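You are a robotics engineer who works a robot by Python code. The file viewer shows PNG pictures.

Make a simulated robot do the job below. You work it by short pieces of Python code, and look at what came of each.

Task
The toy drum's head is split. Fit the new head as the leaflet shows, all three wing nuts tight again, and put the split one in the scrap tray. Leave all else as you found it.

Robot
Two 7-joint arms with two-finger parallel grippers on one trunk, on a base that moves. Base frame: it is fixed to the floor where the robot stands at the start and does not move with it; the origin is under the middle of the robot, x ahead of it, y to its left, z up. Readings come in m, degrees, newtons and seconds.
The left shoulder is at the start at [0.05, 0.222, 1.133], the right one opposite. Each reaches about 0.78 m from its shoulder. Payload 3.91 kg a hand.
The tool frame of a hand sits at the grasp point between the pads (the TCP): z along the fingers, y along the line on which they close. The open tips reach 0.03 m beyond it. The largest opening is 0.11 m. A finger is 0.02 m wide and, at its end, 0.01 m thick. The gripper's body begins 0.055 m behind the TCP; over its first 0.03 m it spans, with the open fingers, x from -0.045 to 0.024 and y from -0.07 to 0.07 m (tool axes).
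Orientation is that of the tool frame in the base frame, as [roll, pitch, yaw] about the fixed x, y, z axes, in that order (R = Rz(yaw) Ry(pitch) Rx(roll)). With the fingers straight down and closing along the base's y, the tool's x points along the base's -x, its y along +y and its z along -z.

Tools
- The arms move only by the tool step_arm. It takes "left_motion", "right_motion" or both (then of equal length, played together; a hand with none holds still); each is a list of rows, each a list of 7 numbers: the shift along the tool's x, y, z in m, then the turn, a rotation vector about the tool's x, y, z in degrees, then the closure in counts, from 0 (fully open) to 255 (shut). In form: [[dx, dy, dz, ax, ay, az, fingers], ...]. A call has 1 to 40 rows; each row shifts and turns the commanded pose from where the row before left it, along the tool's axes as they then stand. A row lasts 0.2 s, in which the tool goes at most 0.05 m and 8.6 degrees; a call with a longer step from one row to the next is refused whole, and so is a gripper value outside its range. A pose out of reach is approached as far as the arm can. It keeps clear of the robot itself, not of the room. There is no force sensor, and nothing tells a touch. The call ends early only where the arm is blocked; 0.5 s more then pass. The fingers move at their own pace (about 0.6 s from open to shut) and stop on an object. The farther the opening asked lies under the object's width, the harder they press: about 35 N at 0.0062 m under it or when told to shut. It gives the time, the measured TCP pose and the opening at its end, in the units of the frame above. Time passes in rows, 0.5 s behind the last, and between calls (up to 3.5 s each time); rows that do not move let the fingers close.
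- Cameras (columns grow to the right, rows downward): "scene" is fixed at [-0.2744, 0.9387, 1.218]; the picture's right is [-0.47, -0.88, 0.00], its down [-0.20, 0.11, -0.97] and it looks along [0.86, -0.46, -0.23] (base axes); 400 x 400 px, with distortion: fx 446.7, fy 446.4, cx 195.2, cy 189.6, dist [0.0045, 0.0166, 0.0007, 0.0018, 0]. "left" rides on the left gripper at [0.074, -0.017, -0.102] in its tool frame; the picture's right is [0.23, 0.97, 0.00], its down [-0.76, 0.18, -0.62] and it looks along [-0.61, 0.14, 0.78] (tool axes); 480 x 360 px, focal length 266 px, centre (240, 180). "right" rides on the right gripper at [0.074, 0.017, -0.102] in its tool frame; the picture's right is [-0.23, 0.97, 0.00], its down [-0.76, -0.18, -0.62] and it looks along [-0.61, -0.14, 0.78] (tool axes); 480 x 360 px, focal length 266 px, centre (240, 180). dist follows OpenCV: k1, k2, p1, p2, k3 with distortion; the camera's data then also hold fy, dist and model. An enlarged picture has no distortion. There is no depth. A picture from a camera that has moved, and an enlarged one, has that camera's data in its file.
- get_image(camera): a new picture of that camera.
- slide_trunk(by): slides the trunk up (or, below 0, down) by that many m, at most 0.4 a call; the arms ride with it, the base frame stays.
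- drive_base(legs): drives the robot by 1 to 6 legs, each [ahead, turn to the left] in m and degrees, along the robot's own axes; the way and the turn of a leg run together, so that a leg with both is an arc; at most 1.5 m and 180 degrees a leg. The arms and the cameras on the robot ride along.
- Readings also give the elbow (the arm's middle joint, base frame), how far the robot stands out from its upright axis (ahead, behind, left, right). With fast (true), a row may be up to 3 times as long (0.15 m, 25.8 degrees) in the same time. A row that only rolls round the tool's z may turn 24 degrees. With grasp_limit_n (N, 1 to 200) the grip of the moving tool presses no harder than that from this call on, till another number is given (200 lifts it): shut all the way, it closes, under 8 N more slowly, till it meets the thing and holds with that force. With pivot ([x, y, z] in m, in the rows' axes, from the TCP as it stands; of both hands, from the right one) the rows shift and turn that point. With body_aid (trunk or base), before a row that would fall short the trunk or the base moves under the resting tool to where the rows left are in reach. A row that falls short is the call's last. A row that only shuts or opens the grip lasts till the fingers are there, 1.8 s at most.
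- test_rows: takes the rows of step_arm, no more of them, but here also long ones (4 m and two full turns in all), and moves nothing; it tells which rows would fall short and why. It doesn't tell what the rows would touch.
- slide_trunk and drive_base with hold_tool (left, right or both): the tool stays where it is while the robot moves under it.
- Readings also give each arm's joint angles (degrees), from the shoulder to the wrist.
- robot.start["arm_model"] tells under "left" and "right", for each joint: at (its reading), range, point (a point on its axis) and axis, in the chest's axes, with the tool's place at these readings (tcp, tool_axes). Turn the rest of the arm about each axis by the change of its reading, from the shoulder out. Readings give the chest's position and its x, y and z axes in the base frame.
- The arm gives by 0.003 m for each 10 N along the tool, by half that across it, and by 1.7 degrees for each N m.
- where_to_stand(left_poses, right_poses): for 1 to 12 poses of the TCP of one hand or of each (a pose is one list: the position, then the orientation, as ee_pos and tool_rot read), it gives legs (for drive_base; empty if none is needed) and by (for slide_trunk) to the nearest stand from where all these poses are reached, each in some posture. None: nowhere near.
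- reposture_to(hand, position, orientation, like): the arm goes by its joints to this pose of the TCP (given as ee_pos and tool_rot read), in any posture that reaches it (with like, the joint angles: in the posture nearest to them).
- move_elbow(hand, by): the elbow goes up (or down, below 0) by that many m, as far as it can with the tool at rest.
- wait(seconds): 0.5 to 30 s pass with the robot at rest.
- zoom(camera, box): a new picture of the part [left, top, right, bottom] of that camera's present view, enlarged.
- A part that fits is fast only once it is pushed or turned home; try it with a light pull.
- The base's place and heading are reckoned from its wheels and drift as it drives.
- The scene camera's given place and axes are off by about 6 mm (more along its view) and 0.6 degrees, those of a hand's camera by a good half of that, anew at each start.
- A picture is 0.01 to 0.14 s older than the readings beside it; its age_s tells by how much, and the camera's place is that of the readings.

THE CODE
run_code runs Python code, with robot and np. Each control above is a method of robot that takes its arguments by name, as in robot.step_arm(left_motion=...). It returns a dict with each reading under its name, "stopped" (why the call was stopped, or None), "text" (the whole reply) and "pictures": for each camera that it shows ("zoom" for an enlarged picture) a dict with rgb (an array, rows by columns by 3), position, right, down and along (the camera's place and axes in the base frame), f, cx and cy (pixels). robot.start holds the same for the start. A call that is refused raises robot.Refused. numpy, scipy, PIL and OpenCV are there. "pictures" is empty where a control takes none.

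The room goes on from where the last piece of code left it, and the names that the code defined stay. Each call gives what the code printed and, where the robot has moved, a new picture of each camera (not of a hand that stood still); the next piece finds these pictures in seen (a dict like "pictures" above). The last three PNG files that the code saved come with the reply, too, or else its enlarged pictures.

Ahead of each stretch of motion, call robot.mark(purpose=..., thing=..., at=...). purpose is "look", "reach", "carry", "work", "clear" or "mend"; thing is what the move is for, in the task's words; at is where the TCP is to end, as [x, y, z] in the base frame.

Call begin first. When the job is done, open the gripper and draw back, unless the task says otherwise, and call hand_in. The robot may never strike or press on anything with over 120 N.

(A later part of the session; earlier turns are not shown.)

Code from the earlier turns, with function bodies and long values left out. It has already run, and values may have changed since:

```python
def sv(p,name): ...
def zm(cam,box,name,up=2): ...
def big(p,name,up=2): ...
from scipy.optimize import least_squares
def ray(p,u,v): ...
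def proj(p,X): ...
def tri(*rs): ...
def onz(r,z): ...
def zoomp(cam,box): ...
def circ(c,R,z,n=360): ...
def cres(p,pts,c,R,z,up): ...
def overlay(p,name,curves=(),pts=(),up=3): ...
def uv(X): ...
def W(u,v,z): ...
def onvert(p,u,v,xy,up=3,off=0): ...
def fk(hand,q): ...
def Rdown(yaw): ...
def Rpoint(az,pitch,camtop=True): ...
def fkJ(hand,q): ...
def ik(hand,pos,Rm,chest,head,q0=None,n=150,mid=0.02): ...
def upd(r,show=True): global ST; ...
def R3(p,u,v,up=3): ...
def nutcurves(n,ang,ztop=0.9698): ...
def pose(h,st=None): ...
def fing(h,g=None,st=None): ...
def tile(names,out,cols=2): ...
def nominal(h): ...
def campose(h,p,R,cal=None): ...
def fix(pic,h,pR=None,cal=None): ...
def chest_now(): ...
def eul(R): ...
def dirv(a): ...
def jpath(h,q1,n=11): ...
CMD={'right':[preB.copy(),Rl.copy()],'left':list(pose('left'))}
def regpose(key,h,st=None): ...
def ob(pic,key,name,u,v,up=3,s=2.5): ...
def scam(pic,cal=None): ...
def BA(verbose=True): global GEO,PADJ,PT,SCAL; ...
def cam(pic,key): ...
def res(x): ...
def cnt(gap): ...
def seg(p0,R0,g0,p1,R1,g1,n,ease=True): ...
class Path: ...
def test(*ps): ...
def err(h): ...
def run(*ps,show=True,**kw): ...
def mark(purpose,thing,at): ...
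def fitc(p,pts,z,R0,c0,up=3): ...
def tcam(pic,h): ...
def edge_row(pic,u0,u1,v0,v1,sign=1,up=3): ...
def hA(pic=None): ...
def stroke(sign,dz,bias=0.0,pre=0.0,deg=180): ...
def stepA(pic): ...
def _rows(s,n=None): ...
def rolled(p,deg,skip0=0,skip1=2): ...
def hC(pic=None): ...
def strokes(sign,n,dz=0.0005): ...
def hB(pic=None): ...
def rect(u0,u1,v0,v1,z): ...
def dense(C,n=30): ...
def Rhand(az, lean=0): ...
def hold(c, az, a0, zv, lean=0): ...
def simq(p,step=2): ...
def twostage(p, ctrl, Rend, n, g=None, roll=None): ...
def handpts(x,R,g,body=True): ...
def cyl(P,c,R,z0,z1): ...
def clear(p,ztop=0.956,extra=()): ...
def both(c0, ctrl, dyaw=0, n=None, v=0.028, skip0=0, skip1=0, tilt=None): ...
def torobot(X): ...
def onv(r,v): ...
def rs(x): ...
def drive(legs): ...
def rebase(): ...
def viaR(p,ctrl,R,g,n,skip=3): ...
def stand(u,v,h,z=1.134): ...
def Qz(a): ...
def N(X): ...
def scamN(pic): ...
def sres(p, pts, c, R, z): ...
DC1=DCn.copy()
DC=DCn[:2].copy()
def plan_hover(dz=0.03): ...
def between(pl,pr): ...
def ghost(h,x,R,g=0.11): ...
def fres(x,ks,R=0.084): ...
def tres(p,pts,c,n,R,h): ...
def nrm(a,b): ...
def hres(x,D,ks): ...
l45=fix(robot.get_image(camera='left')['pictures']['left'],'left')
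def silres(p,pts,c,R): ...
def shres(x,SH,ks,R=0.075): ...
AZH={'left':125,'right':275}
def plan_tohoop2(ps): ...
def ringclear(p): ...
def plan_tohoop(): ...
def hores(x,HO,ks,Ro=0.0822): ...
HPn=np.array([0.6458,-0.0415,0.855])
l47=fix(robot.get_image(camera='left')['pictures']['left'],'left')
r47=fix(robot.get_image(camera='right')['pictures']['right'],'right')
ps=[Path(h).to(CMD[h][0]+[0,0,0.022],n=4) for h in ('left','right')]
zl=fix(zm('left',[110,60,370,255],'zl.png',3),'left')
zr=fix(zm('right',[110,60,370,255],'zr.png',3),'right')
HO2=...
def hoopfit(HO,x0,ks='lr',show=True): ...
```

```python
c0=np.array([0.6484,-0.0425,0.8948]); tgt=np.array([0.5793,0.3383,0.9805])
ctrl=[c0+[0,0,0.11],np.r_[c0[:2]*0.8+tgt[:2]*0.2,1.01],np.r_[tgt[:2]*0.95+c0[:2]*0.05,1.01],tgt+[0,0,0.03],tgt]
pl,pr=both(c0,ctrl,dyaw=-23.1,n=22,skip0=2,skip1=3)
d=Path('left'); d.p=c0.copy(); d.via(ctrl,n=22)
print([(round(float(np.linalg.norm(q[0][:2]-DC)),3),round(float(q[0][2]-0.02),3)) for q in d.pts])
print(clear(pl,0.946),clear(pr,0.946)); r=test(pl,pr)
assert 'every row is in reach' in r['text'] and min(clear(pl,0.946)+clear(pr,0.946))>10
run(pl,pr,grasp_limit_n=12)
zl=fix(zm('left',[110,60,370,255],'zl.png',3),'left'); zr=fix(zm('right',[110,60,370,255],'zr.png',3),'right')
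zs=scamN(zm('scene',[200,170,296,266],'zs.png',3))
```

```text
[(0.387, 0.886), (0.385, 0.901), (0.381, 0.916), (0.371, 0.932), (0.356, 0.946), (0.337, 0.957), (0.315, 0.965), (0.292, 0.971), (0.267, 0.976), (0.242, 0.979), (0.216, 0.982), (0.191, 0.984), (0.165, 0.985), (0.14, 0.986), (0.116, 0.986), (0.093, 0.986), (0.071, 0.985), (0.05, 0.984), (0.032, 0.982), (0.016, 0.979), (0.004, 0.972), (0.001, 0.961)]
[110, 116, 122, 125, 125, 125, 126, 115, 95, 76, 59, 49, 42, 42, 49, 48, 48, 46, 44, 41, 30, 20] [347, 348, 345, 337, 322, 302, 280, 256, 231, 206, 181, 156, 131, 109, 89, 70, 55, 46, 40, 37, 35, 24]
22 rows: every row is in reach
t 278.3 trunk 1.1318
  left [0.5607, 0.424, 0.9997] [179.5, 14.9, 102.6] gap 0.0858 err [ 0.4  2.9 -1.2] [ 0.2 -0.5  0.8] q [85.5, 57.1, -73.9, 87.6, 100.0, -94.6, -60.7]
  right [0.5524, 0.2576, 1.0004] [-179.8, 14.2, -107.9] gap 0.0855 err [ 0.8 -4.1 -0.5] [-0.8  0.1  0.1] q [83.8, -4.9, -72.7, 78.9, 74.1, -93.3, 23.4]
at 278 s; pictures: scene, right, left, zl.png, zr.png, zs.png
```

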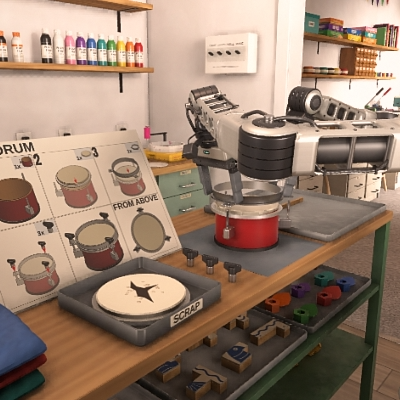

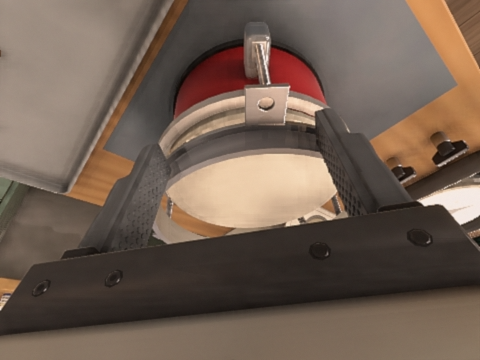

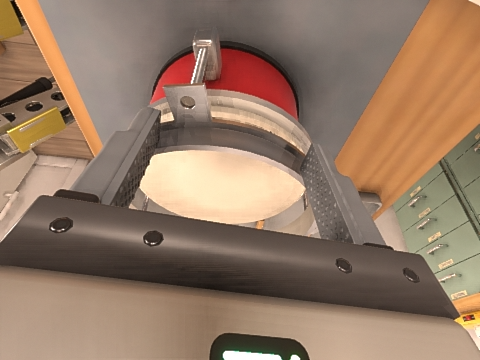

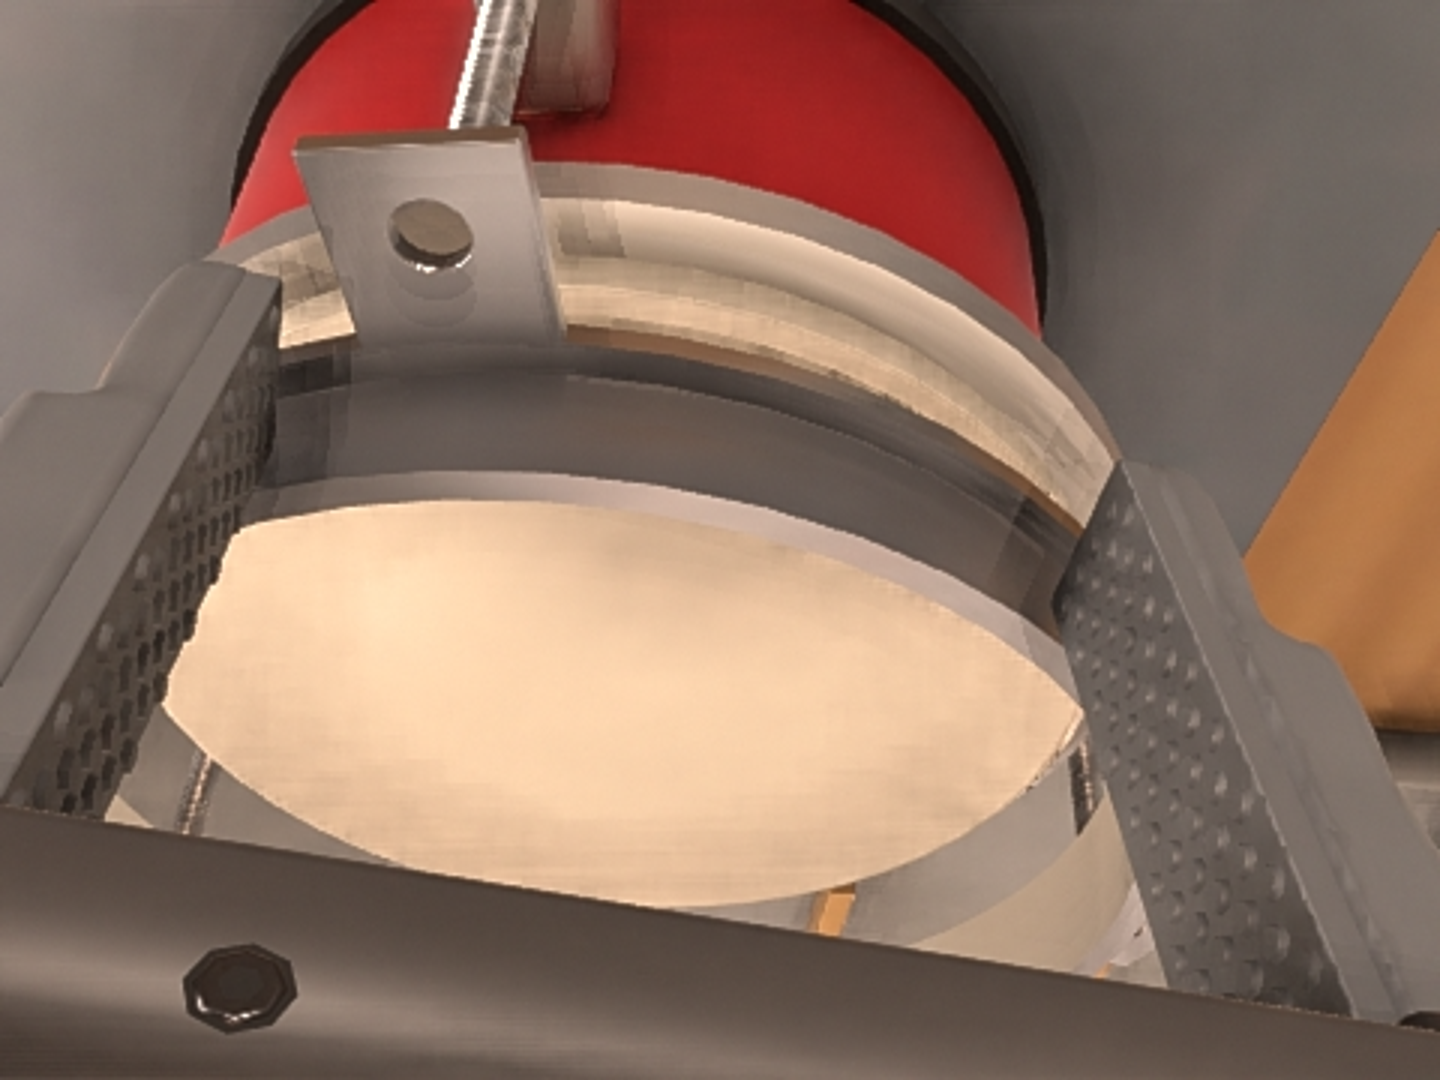

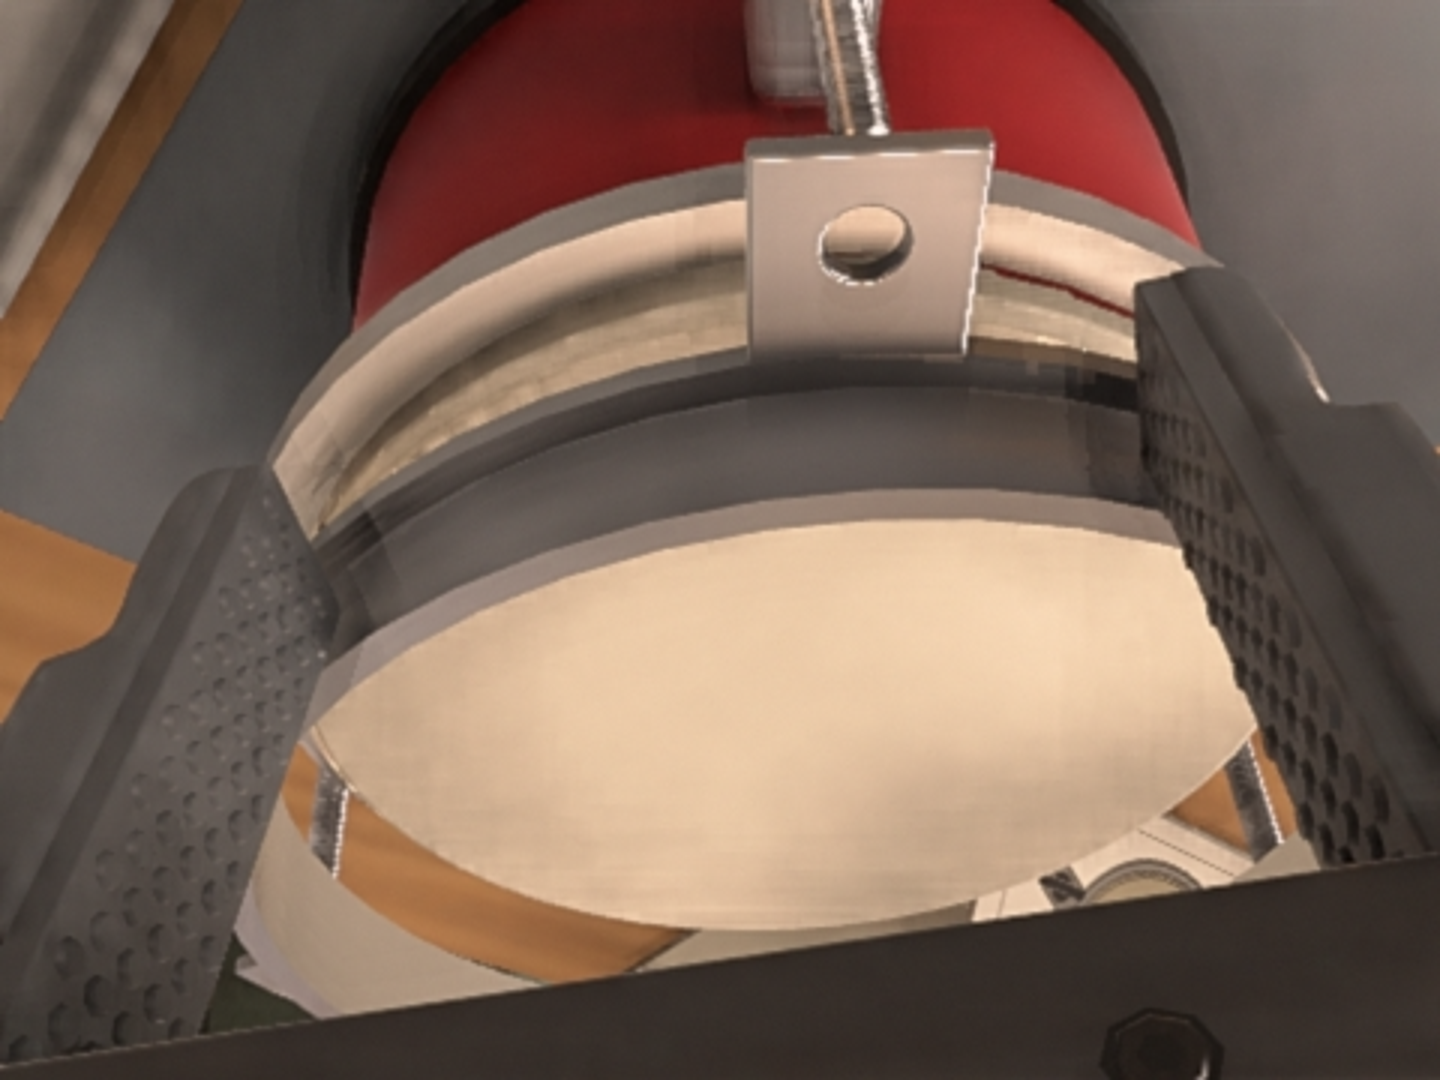

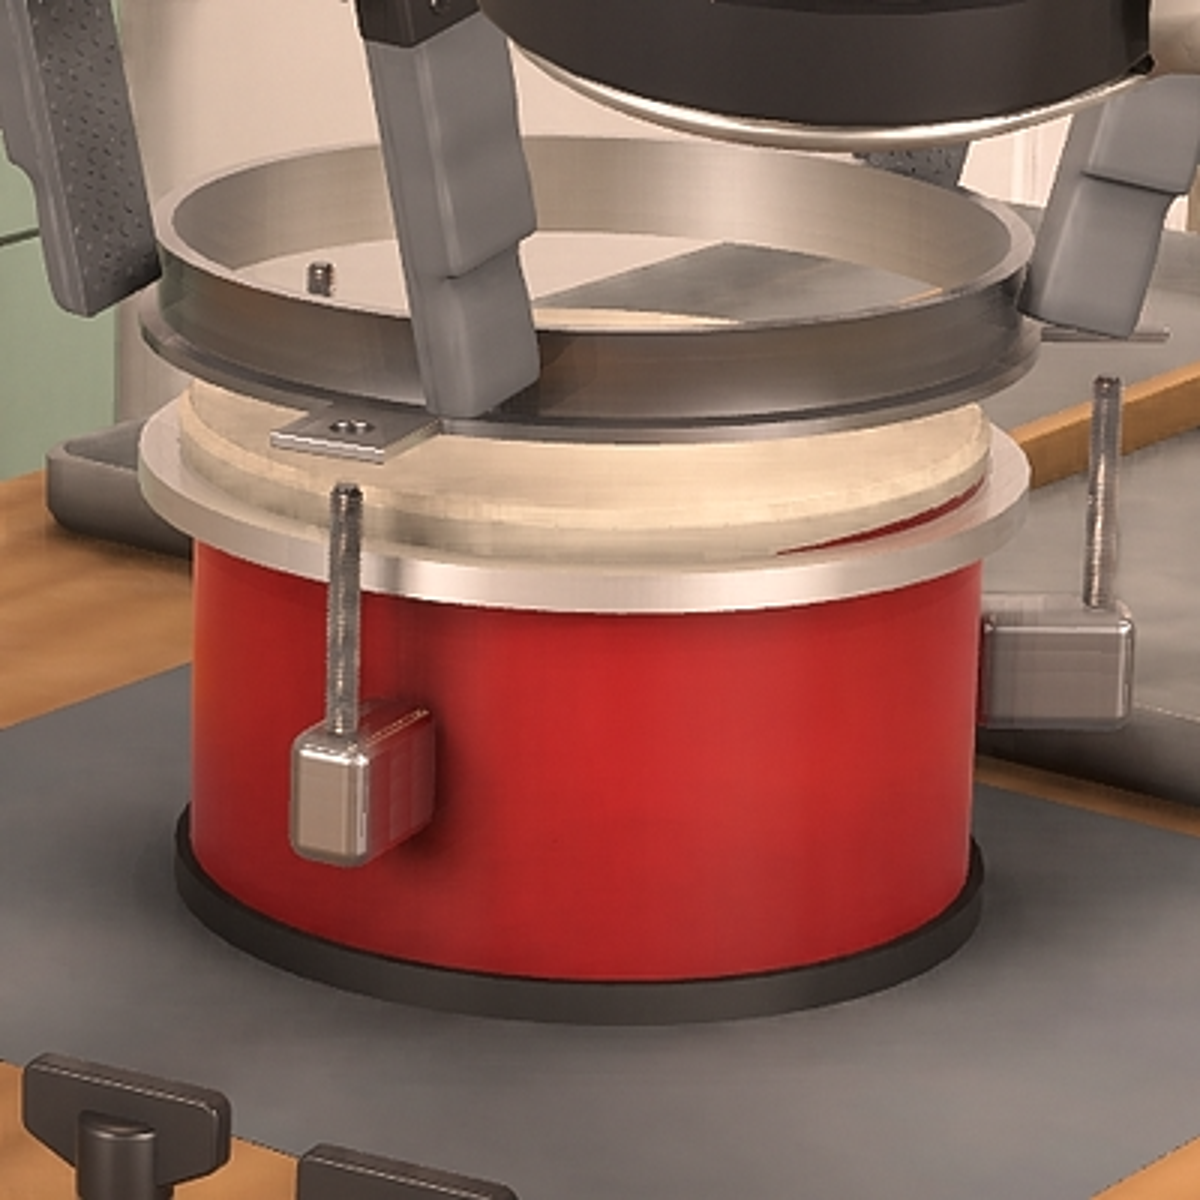

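```python
za=fix(zm('left',[135,20,265,118],'za.png',3),'left'); zb=fix(zm('right',[200,20,330,118],'zb.png',3),'right')
sa=scamN(zm('scene',[212,178,302,245],'sa.png',3))
```

```text
at 278 s; pictures: za.png, zb.png, sa.png
```

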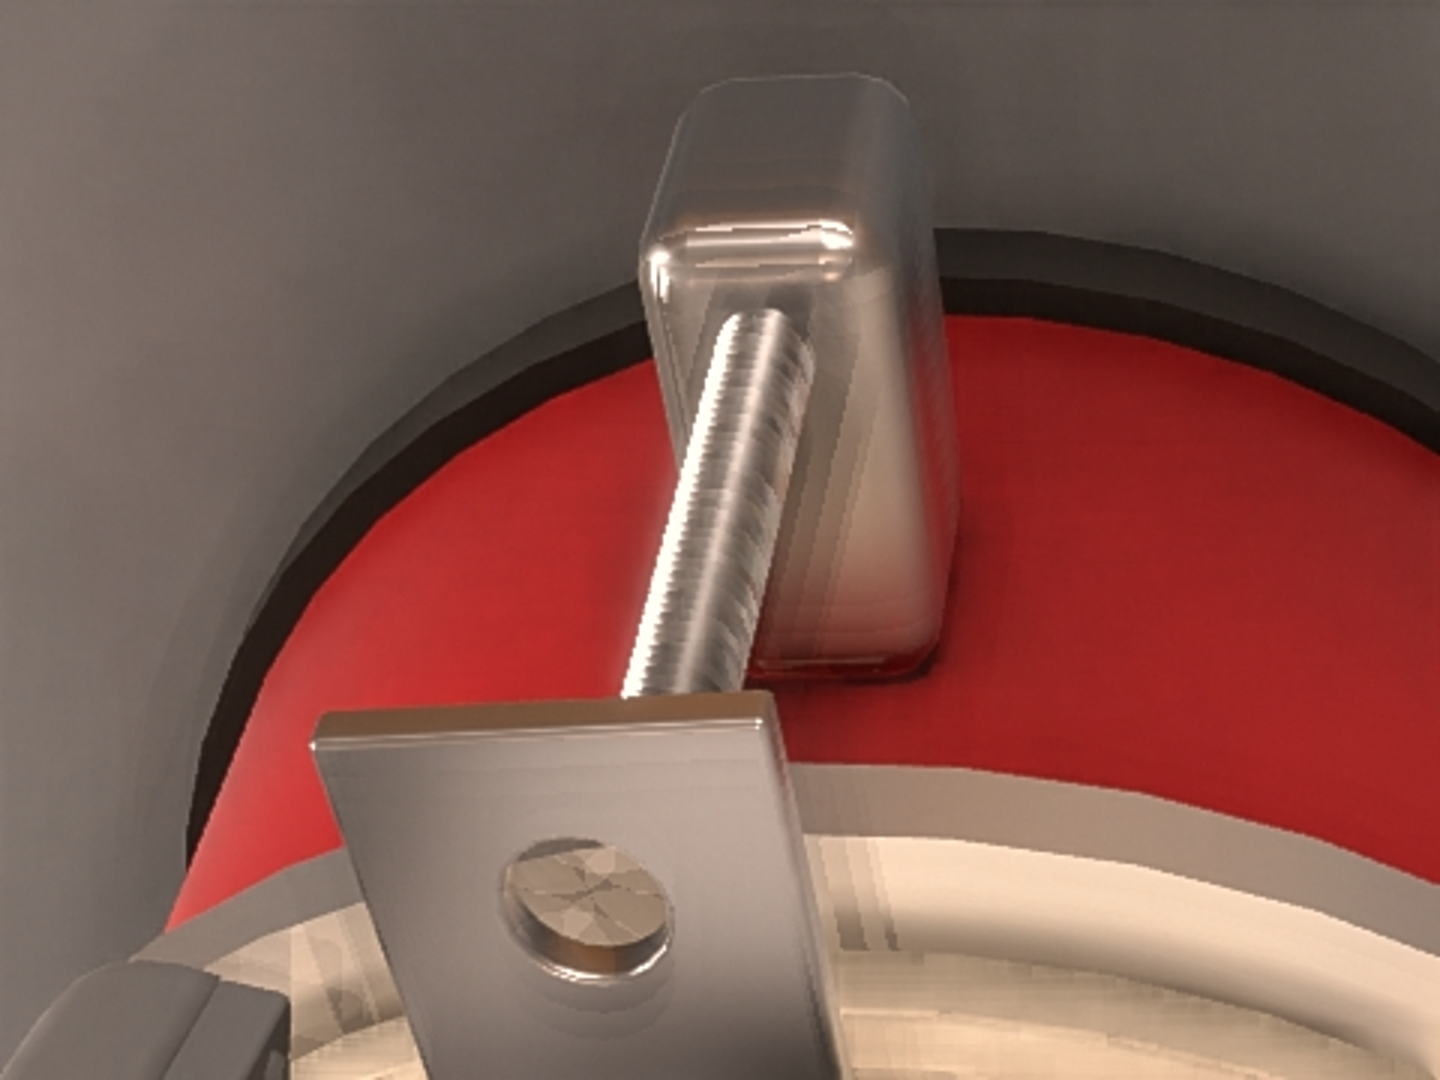

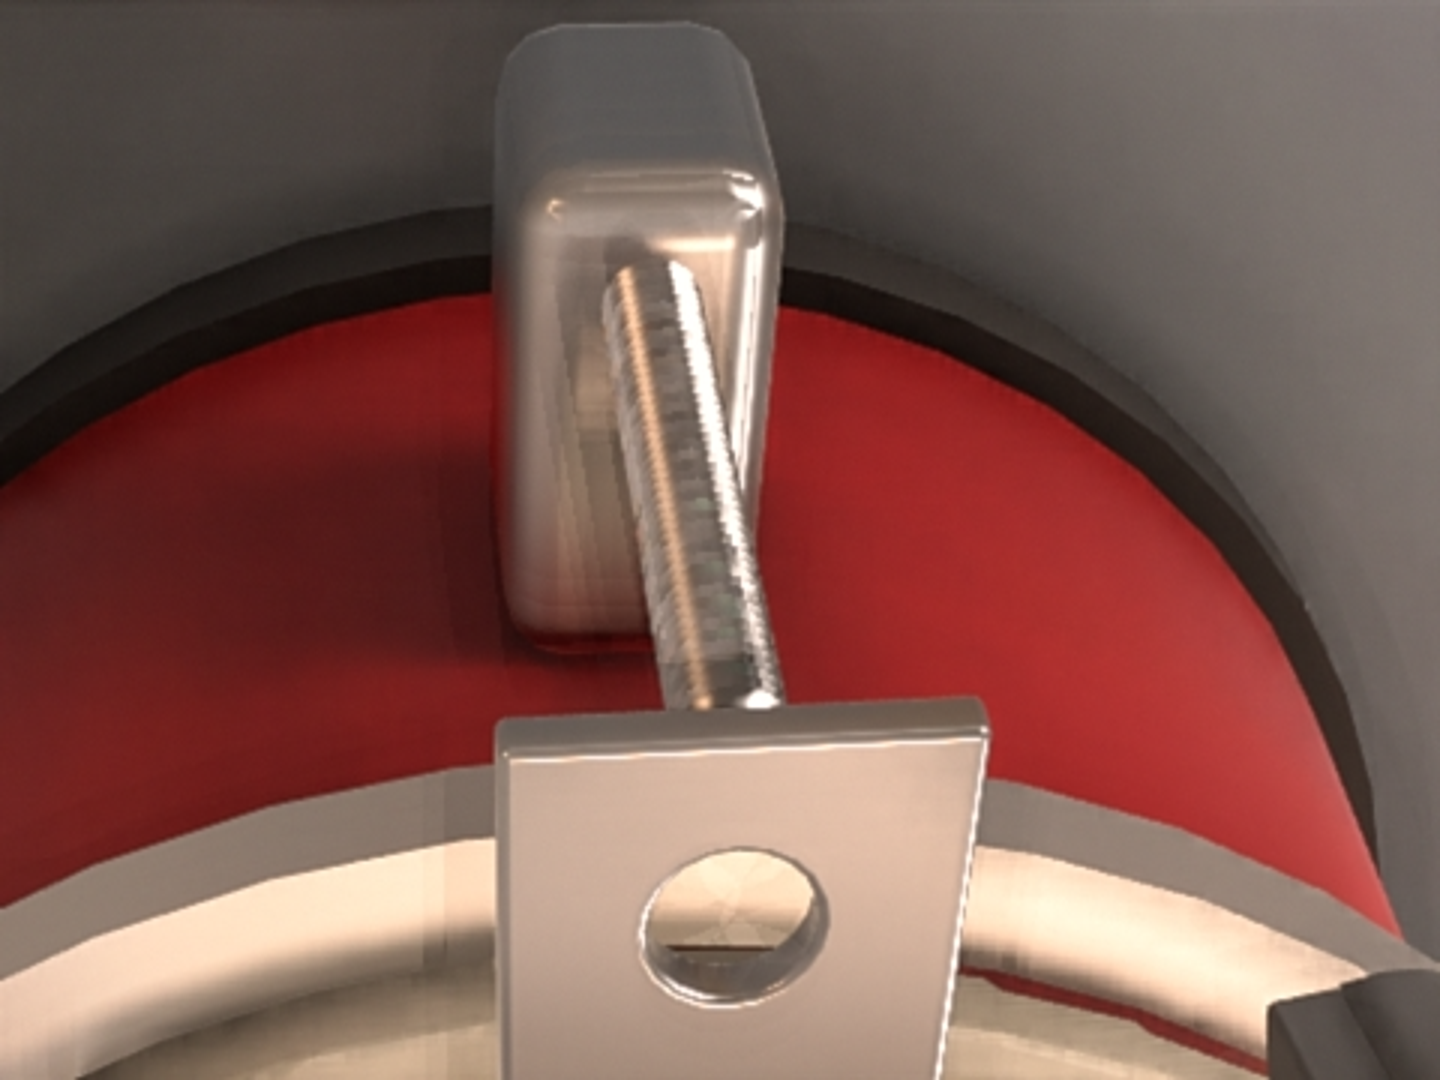

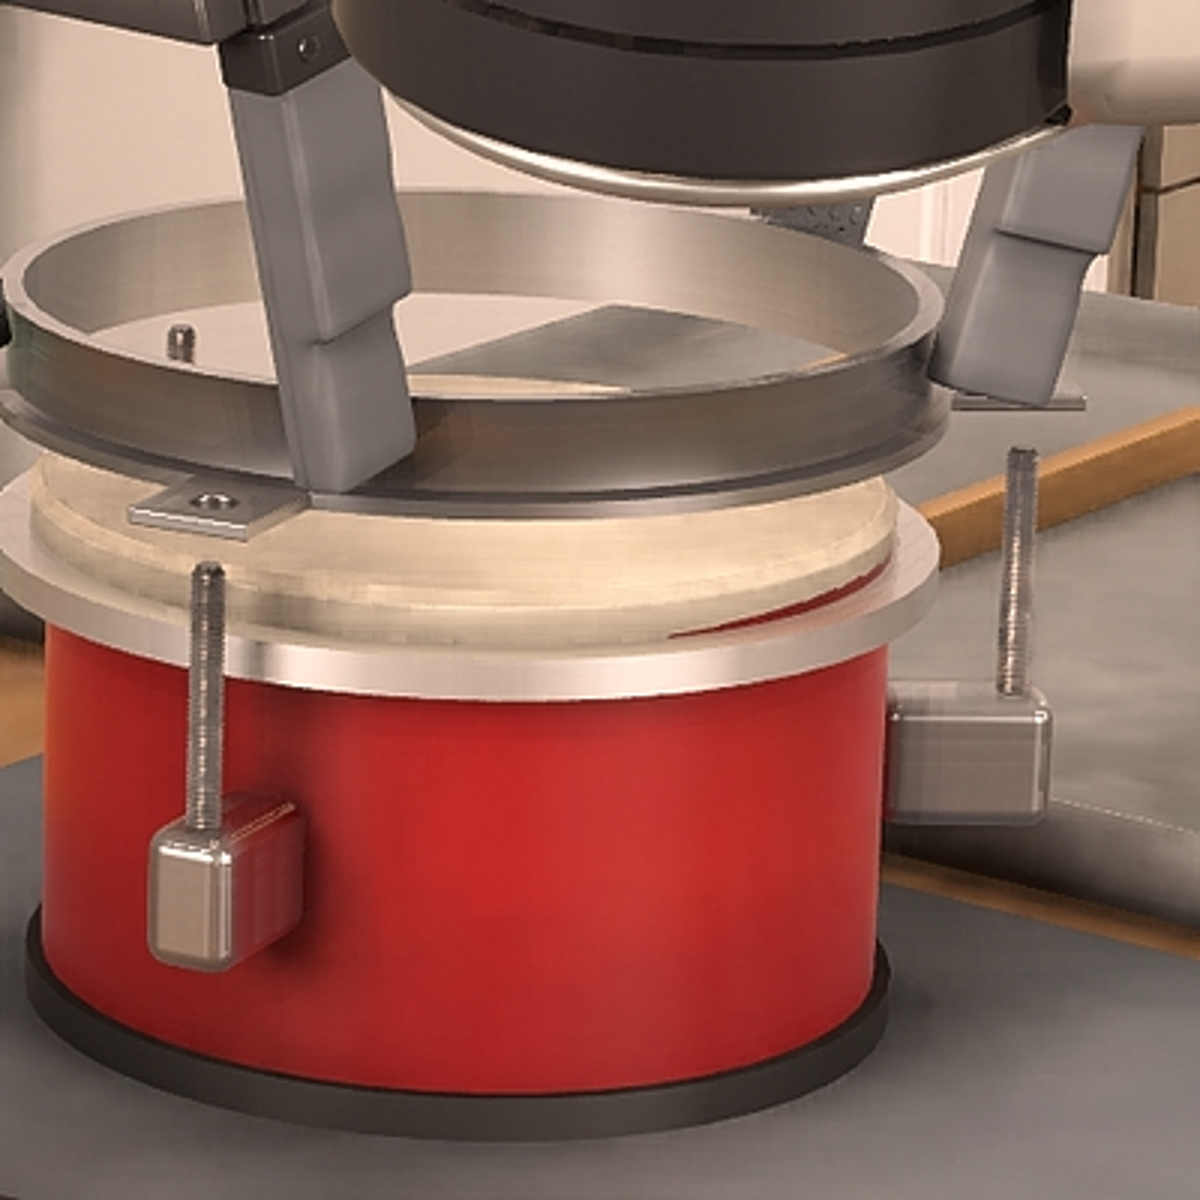

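```python
def relperp(p,s1,s2,hq,zh):
    # horizontal unit normal of the plane through camera and stud; signed distance of the hole from that plane (mm)
    o,d1=R3(p,*s1); _,d2=R3(p,*s2); n=np.cross(d1,d2); n/=np.linalg.norm(n); X=onz(R3(p,*hq),zh); return n,1000*((X-o)@n),X
zt=0.9638
M=[];b=[]
def row(n,a): t=dirv(a+90); return [n[0],n[1],98*np.radians(1)*(n[:2]@t[:2])]
for nm,p,s1,s2,hq,a in [('A l',za,(766,355),(684,690),(587,910),120),('B r',zb,(654,300),(723,700),(734,928),240),('A s',sa,(205,820),(208,570),(213,501),120)]:
    n,dd,X=relperp(p,s1,s2,hq,zt); print(nm,n.round(3),round(dd,2),X.round(4)); M.append(row(n,a)); b.append(dd)
# tab shape
for p,hq,cs in [(za,(587,910),[(313,745),(768,722)]),(zb,(734,928),[(502,760),(990,738)])]:
    X=onz(R3(p,*hq),zt); C=[onz(R3(p,*q),zt) for q in cs]; print('tab width',np.linalg.norm(C[0]-C[1]).round(4),'end',np.linalg.norm((C[0]+C[1])/2-X).round(4),'dir',np.degrees(np.arctan2(*((C[0]-C[1])[1::-1]))).round(1))
o,d1=R3(sa,1014,690); _,d2=R3(sa,1023,450); n=np.cross(d1,d2); n/=np.linalg.norm(n)
sB=np.array([0.530,0.253,0.962]); o,d=R3(sa,1086,403); X=o+d*np.linalg.norm(sB-o); print('tab B end from stud plane',n.round(3),1000*((X-o)@n),[ round(1000*float((0.0103*dirv(240)+s*0.0105*dirv(330))@n),2) for s in (1,-1)])
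nB=n; dB=1000*((X-o)@n)
print(np.array(M).round(2),b)
```

```text
A l [-0.993 -0.114  0.007] 1.98 [0.5301 0.4245 0.9638]
B r [ 0.953 -0.303 -0.01 ] 1.31 [0.5314 0.2556 0.9638]
A s [-0.529 -0.849  0.007] 0.68 [0.5277 0.4235 0.9638]
tab width 0.0215 end 0.0097 dir -149.1
tab width 0.0219 end 0.0096 dir -29.6
tab B end from stud plane [-0.639 -0.769  0.012] 10.546218424516093 [8.38, 11.92]
[[-0.99 -0.11  1.57]
 [ 0.95 -0.3   1.67]
 [-0.53 -0.85  1.51]] [np.float64(1.9775069222392607), np.float64(1.3051511444989756), np.float64(0.678531579057319)]
at 278 s; pictures: none, as the robot has not moved
```

```python
exp=max(1000*float((0.0098*dirv(241)+s*0.011*dirv(331))@nB) for s in (1,-1))
M4=np.array(M+[row(nB,240)]); b4=np.array(b+[dB-exp]); sol,res,_,_=np.linalg.lstsq(M4,b4,rcond=None); print(exp,b4.round(2),'dx,dy,dth',sol.round(2),(M4@sol-b4).round(2))
print(np.linalg.solve(np.array(M),b).round(2))
HO3={'l':(zl,[(290,486),(400,473),(500,471),(640,482),(780,511),(900,553),(1000,605),(1055,645),(1140,920),(1095,975)],[(260,523),(400,502),(500,500),(640,513),(780,543),(900,588),(1000,643),(1075,706),(1128,897)],(431,235)),
'r':(zr,[(380,628),(500,570),(640,522),(780,495),(920,487),(1050,494),(1160,509),(262,965),(305,1015)],[(380,674),(500,605),(640,557),(780,529),(920,518),(1050,526),(1175,546),(275,945),(335,1012)],(865,244))}
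for ks in ('l','r','lr'): gx=hoopfit(HO3,[0.579,0.338,0.98,0,0,0],ks)
# head ring vs shell in the same pictures
RG={'l':(zl,{'bot':[(225,247),(300,209),(560,161),(700,177),(860,221),(960,273),(1050,350),(1110,440)],'top':[(560,198),(700,212),(860,259),(960,313),(1050,390)]}),'r':(zr,{'bot':[(280,445),(340,350),(440,268),(560,209),(700,170),(1020,175),(1120,205),(1200,248)],'top':[(340,385),(440,305),(560,244),(700,205),(1020,209),(1120,240)]})}
for ks in ('l','r','lr'):
    g=least_squares(lambda x:hres(np.r_[x,0,0],RG,ks),[0.579,0.339,0.93],x_scale=0.001); print('ring',ks,g.x.round(4),g.fun.std().round(2))
# scene: heights of tab A, B undersides above the stud tops
print('scene scale mm/px',1000*np.linalg.norm(sB-sa['position'])/sa['f']/3)
```

```text
11.673964221803352 [ 1.98  1.31  0.68 -1.13] dx,dy,dth [-0.28  1.34  1.16] [-0.04 -0.04  0.08 -0.06]
[-0.26  1.5   1.2 ]
l [0.5794 0.3394 0.9801] tilt [0.2  0.43] turn 0.19 res 0.09
r [0.5786 0.34   0.9836] tilt [-0.18 -1.44] turn 1.02 res 0.12
lr [0.5794 0.3392 0.9809] tilt [-0.17  1.14] turn 0.26 res 0.21
ring l [0.5816 0.3377 0.9267] 0.21
ring r [0.5807 0.3397 0.9288] 0.13
ring lr [0.5807 0.3394 0.9294] 0.21
scene scale mm/px 0.180320286476124
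at 278 s; pictures: none, as the robot has not moved
```

```python
def oncyl(p,q,c,R,far=False):
    o,d=R3(p,*q); w=o[:2]-np.array(c)[:2]; a=d[:2]@d[:2]; b=2*w@d[:2]; cc=w@w-R**2; t=(-b+(1 if far else -1)*np.sqrt(max(0,b*b-4*a*cc)))/(2*a); X=o+t*d
    return int(np.degrees(np.arctan2(*(X[:2]-np.array(c)[:2])[::-1]))%360),round(float(X[2]),4)
cH=DC+[-0.0003,0.0013]
print('top inner near',[oncyl(zs,q,cH,0.0782) for q in [(200,250),(300,290),(400,311),(560,327),(700,324),(850,304),(950,278)]])
print('top outer far',[oncyl(zs,q,cH,0.0824,True) for q in [(200,183),(300,155),(370,145),(530,136),(600,135),(980,192)]])
print('inner bottom far',[oncyl(zs,q,cH,0.0782,True) for q in [(240,266),(300,251),(390,239),(560,230),(700,238),(820,256),(920,283)]])
print('flange bottom',[oncyl(sa,q,cH,0.085) for q in [(20,443),(400,514),(520,519),(640,514),(760,499),(860,475),(930,445)]])
```

```text
top inner near [(81, 0.9819), (105, 0.9809), (121, 0.9804), (142, 0.98), (160, 0.9807), (182, 0.9821), (201, 0.9829)]
top outer far [(31, 0.9799), (9, 0.9806), (357, 0.9808), (333, 0.9811), (324, 0.9815), (259, 0.9821)]
inner bottom far [(25, 0.9621), (11, 0.9621), (355, 0.962), (329, 0.9625), (308, 0.9624), (289, 0.962), (269, 0.9616)]
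flange bottom [(83, 0.9599), (139, 0.9614), (152, 0.9612), (165, 0.9614), (180, 0.9619), (196, 0.9624), (214, 0.9623)]
at 278 s; pictures: none, as the robot has not moved
```

```python
c0=np.array([0.5790,0.3396,0.9615]); c1=c0+[0.0007,-0.0013,-0.0068]
pl,pr=both(c0,[c1],dyaw=-1.17,tilt=[0.4,0,0],n=3)
run(pl,pr,grasp_limit_n=12)
za=fix(zm('left',[135,20,265,118],'za.png',3),'left'); zb=fix(zm('right',[200,20,330,118],'zb.png',3),'right')
sa=scamN(zm('scene',[212,178,302,245],'sa.png',3))
```

```text
t 279.2 trunk 1.1318
  left [0.5624, 0.4227, 0.9927] [179.7, 14.2, 101.4] gap 0.0858 err [-0.2  2.8 -2. ] [ 0.4 -0.1  0.7] q [85.1, 56.2, -74.3, 87.0, 99.2, -94.6, -61.8]
  right [0.5514, 0.2572, 0.9928] [-179.9, 14.6, -109.2] gap 0.0856 err [ 0.7 -3.5 -0.7] [-0.8  0.   0. ] q [82.9, -4.4, -73.1, 79.8, 73.3, -92.7, 25.0]
at 279 s; pictures: scene, right, left, za.png, zb.png, sa.png
```

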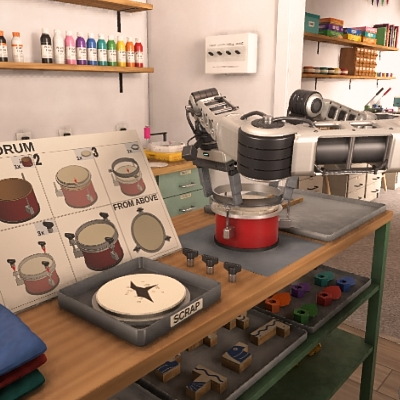

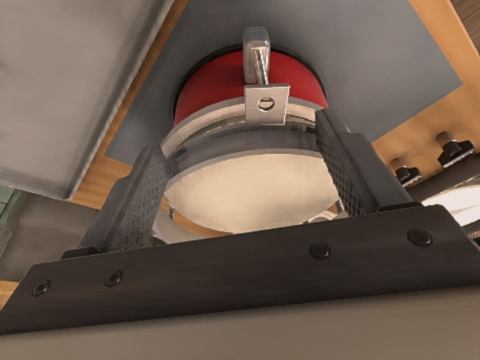

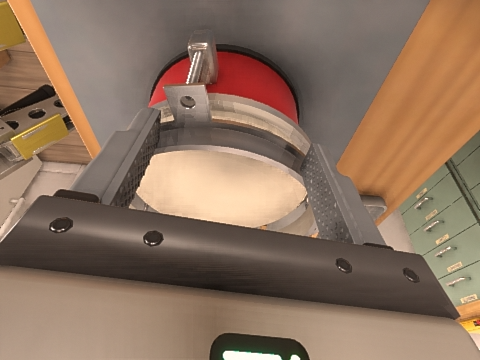

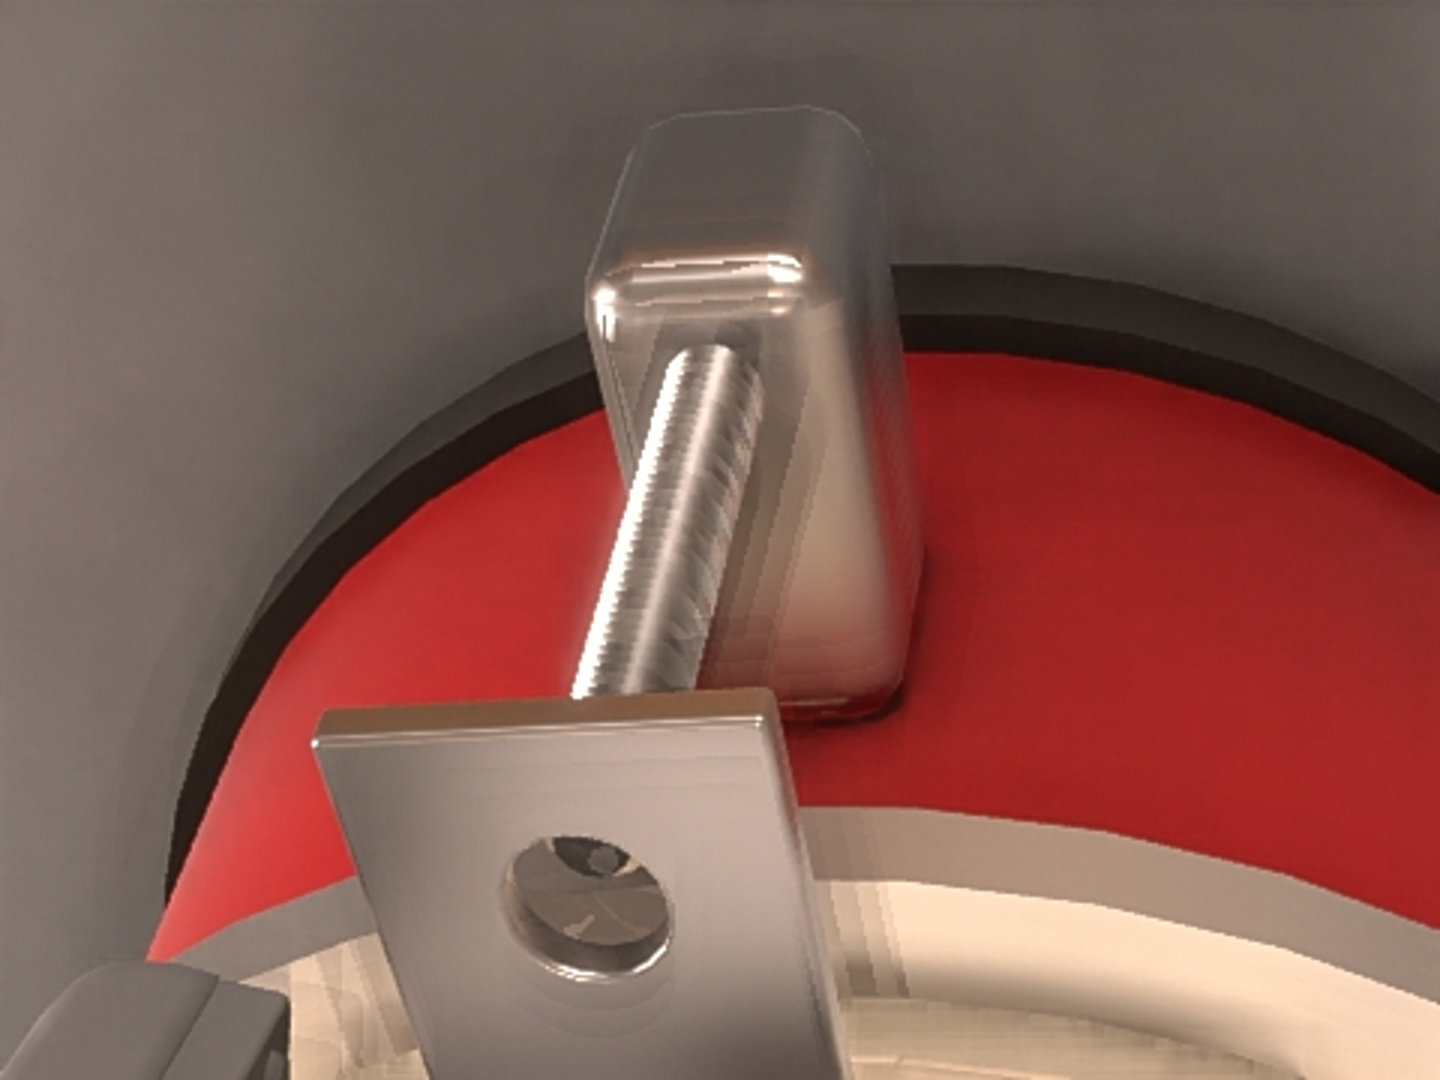

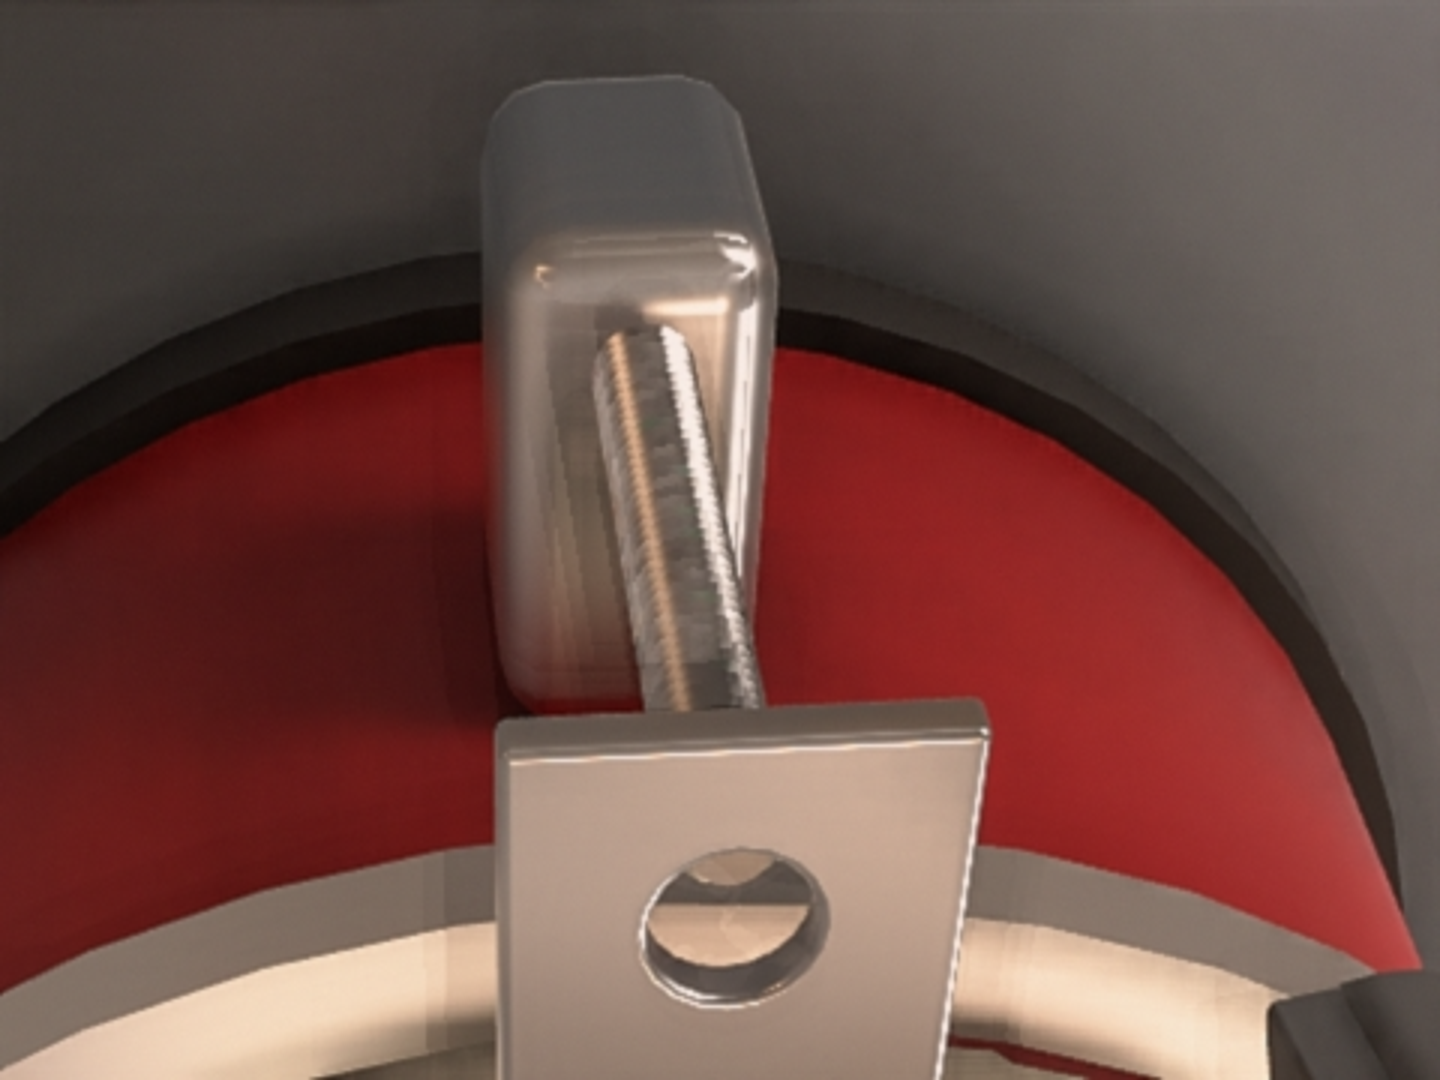

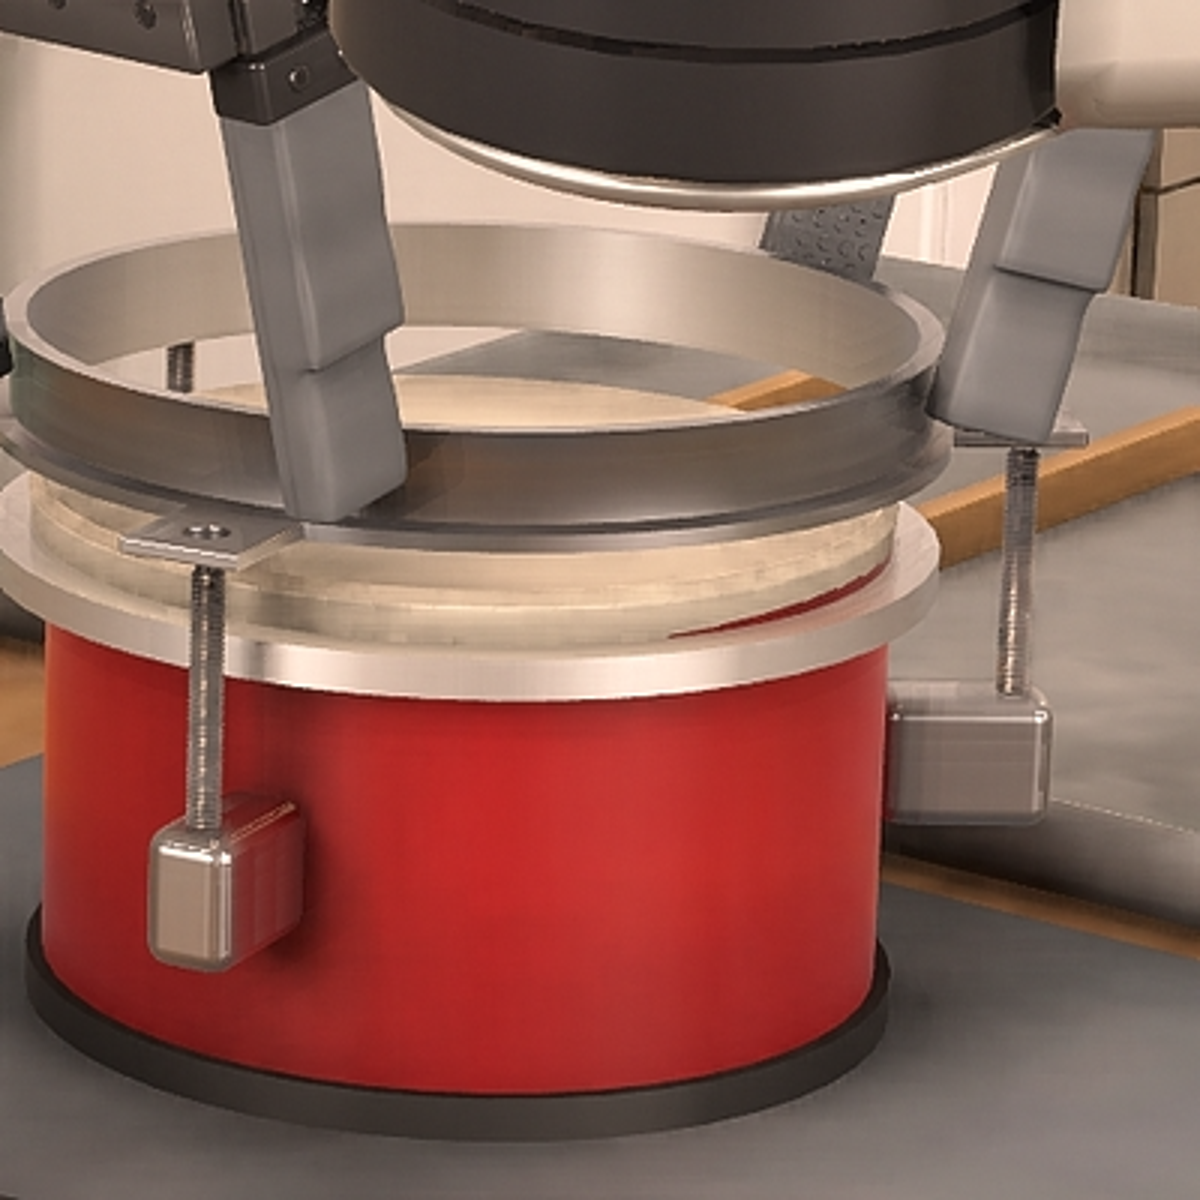

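```python
def align(ms,endB,zt):
    M=[];b=[]
    for nm,p,s1,s2,hq,a in ms:
        n,dd,X=relperp(p,s1,s2,hq,zt); M.append(row(n,a)); b.append(dd)
    o,d1=R3(sa,1014,690); _,d2=R3(sa,1023,450); n=np.cross(d1,d2); n/=np.linalg.norm(n)
    o,d=R3(sa,*endB); X=o+d*np.linalg.norm(sB-o); exp=max(1000*float((0.0098*dirv(240)+s*0.011*dirv(330))@n) for s in (1,-1))
    M.append(row(n,240)); b.append(1000*((X-o)@n)-exp); M=np.array(M); b=np.array(b); sol=np.linalg.lstsq(M,b,rcond=None)[0]
    print(b.round(2),'dx,dy,dth',sol.round(2),(M@sol-b).round(2),'holes',[(sol[:2]+98*np.radians(sol[2])*dirv(a+90)[:2]).round(2) for a in (120,240,0)]); return sol
sol=align([('A l',za,(715,392),(635,690),(587,908),120),('B r',zb,(645,365),(703,700),(734,928),240),('A s',sa,(205,820),(208,570),(205,531),120)],(1089,438),0.958)
```

```text
[-0.47  0.38 -0.57 -0.23] dx,dy,dth [ 0.46  0.1  -0.06] [-0.08 -0.08  0.15 -0.12] holes [array([0.54, 0.15]), array([0.37, 0.15]), array([0.46, 0.  ])]
at 279 s; pictures: none, as the robot has not moved
```

```python
c0=np.array([0.5795,0.3384,0.9555]); c1=c0+[0.0,0.0,-0.0085]
pl,pr=both(c0,[c1],n=4)
run(pl,pr,grasp_limit_n=12)
za=fix(zm('left',[135,20,265,118],'za.png',3),'left'); zb=fix(zm('right',[200,20,330,118],'zb.png',3),'right')
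sa=scamN(zm('scene',[205,178,302,245],'sa.png',3))
```

```text
t 280.3 trunk 1.1318
  left [0.5623, 0.422, 0.9847] [179.8, 14.2, 101.5] gap 0.0858 err [-0.3  2.1 -1.5] [ 0.4 -0.   0.8] q [84.1, 56.4, -74.5, 87.2, 98.8, -93.6, -62.0]
  right [0.5506, 0.2574, 0.9837] [180.0, 14.5, -109.2] gap 0.0856 err [-0.1 -3.3 -1.3] [-0.9  0.2  0.1] q [82.0, -4.3, -73.7, 79.9, 72.6, -92.0, 24.9]
at 280 s; pictures: scene, right, left, za.png, zb.png, sa.png
```

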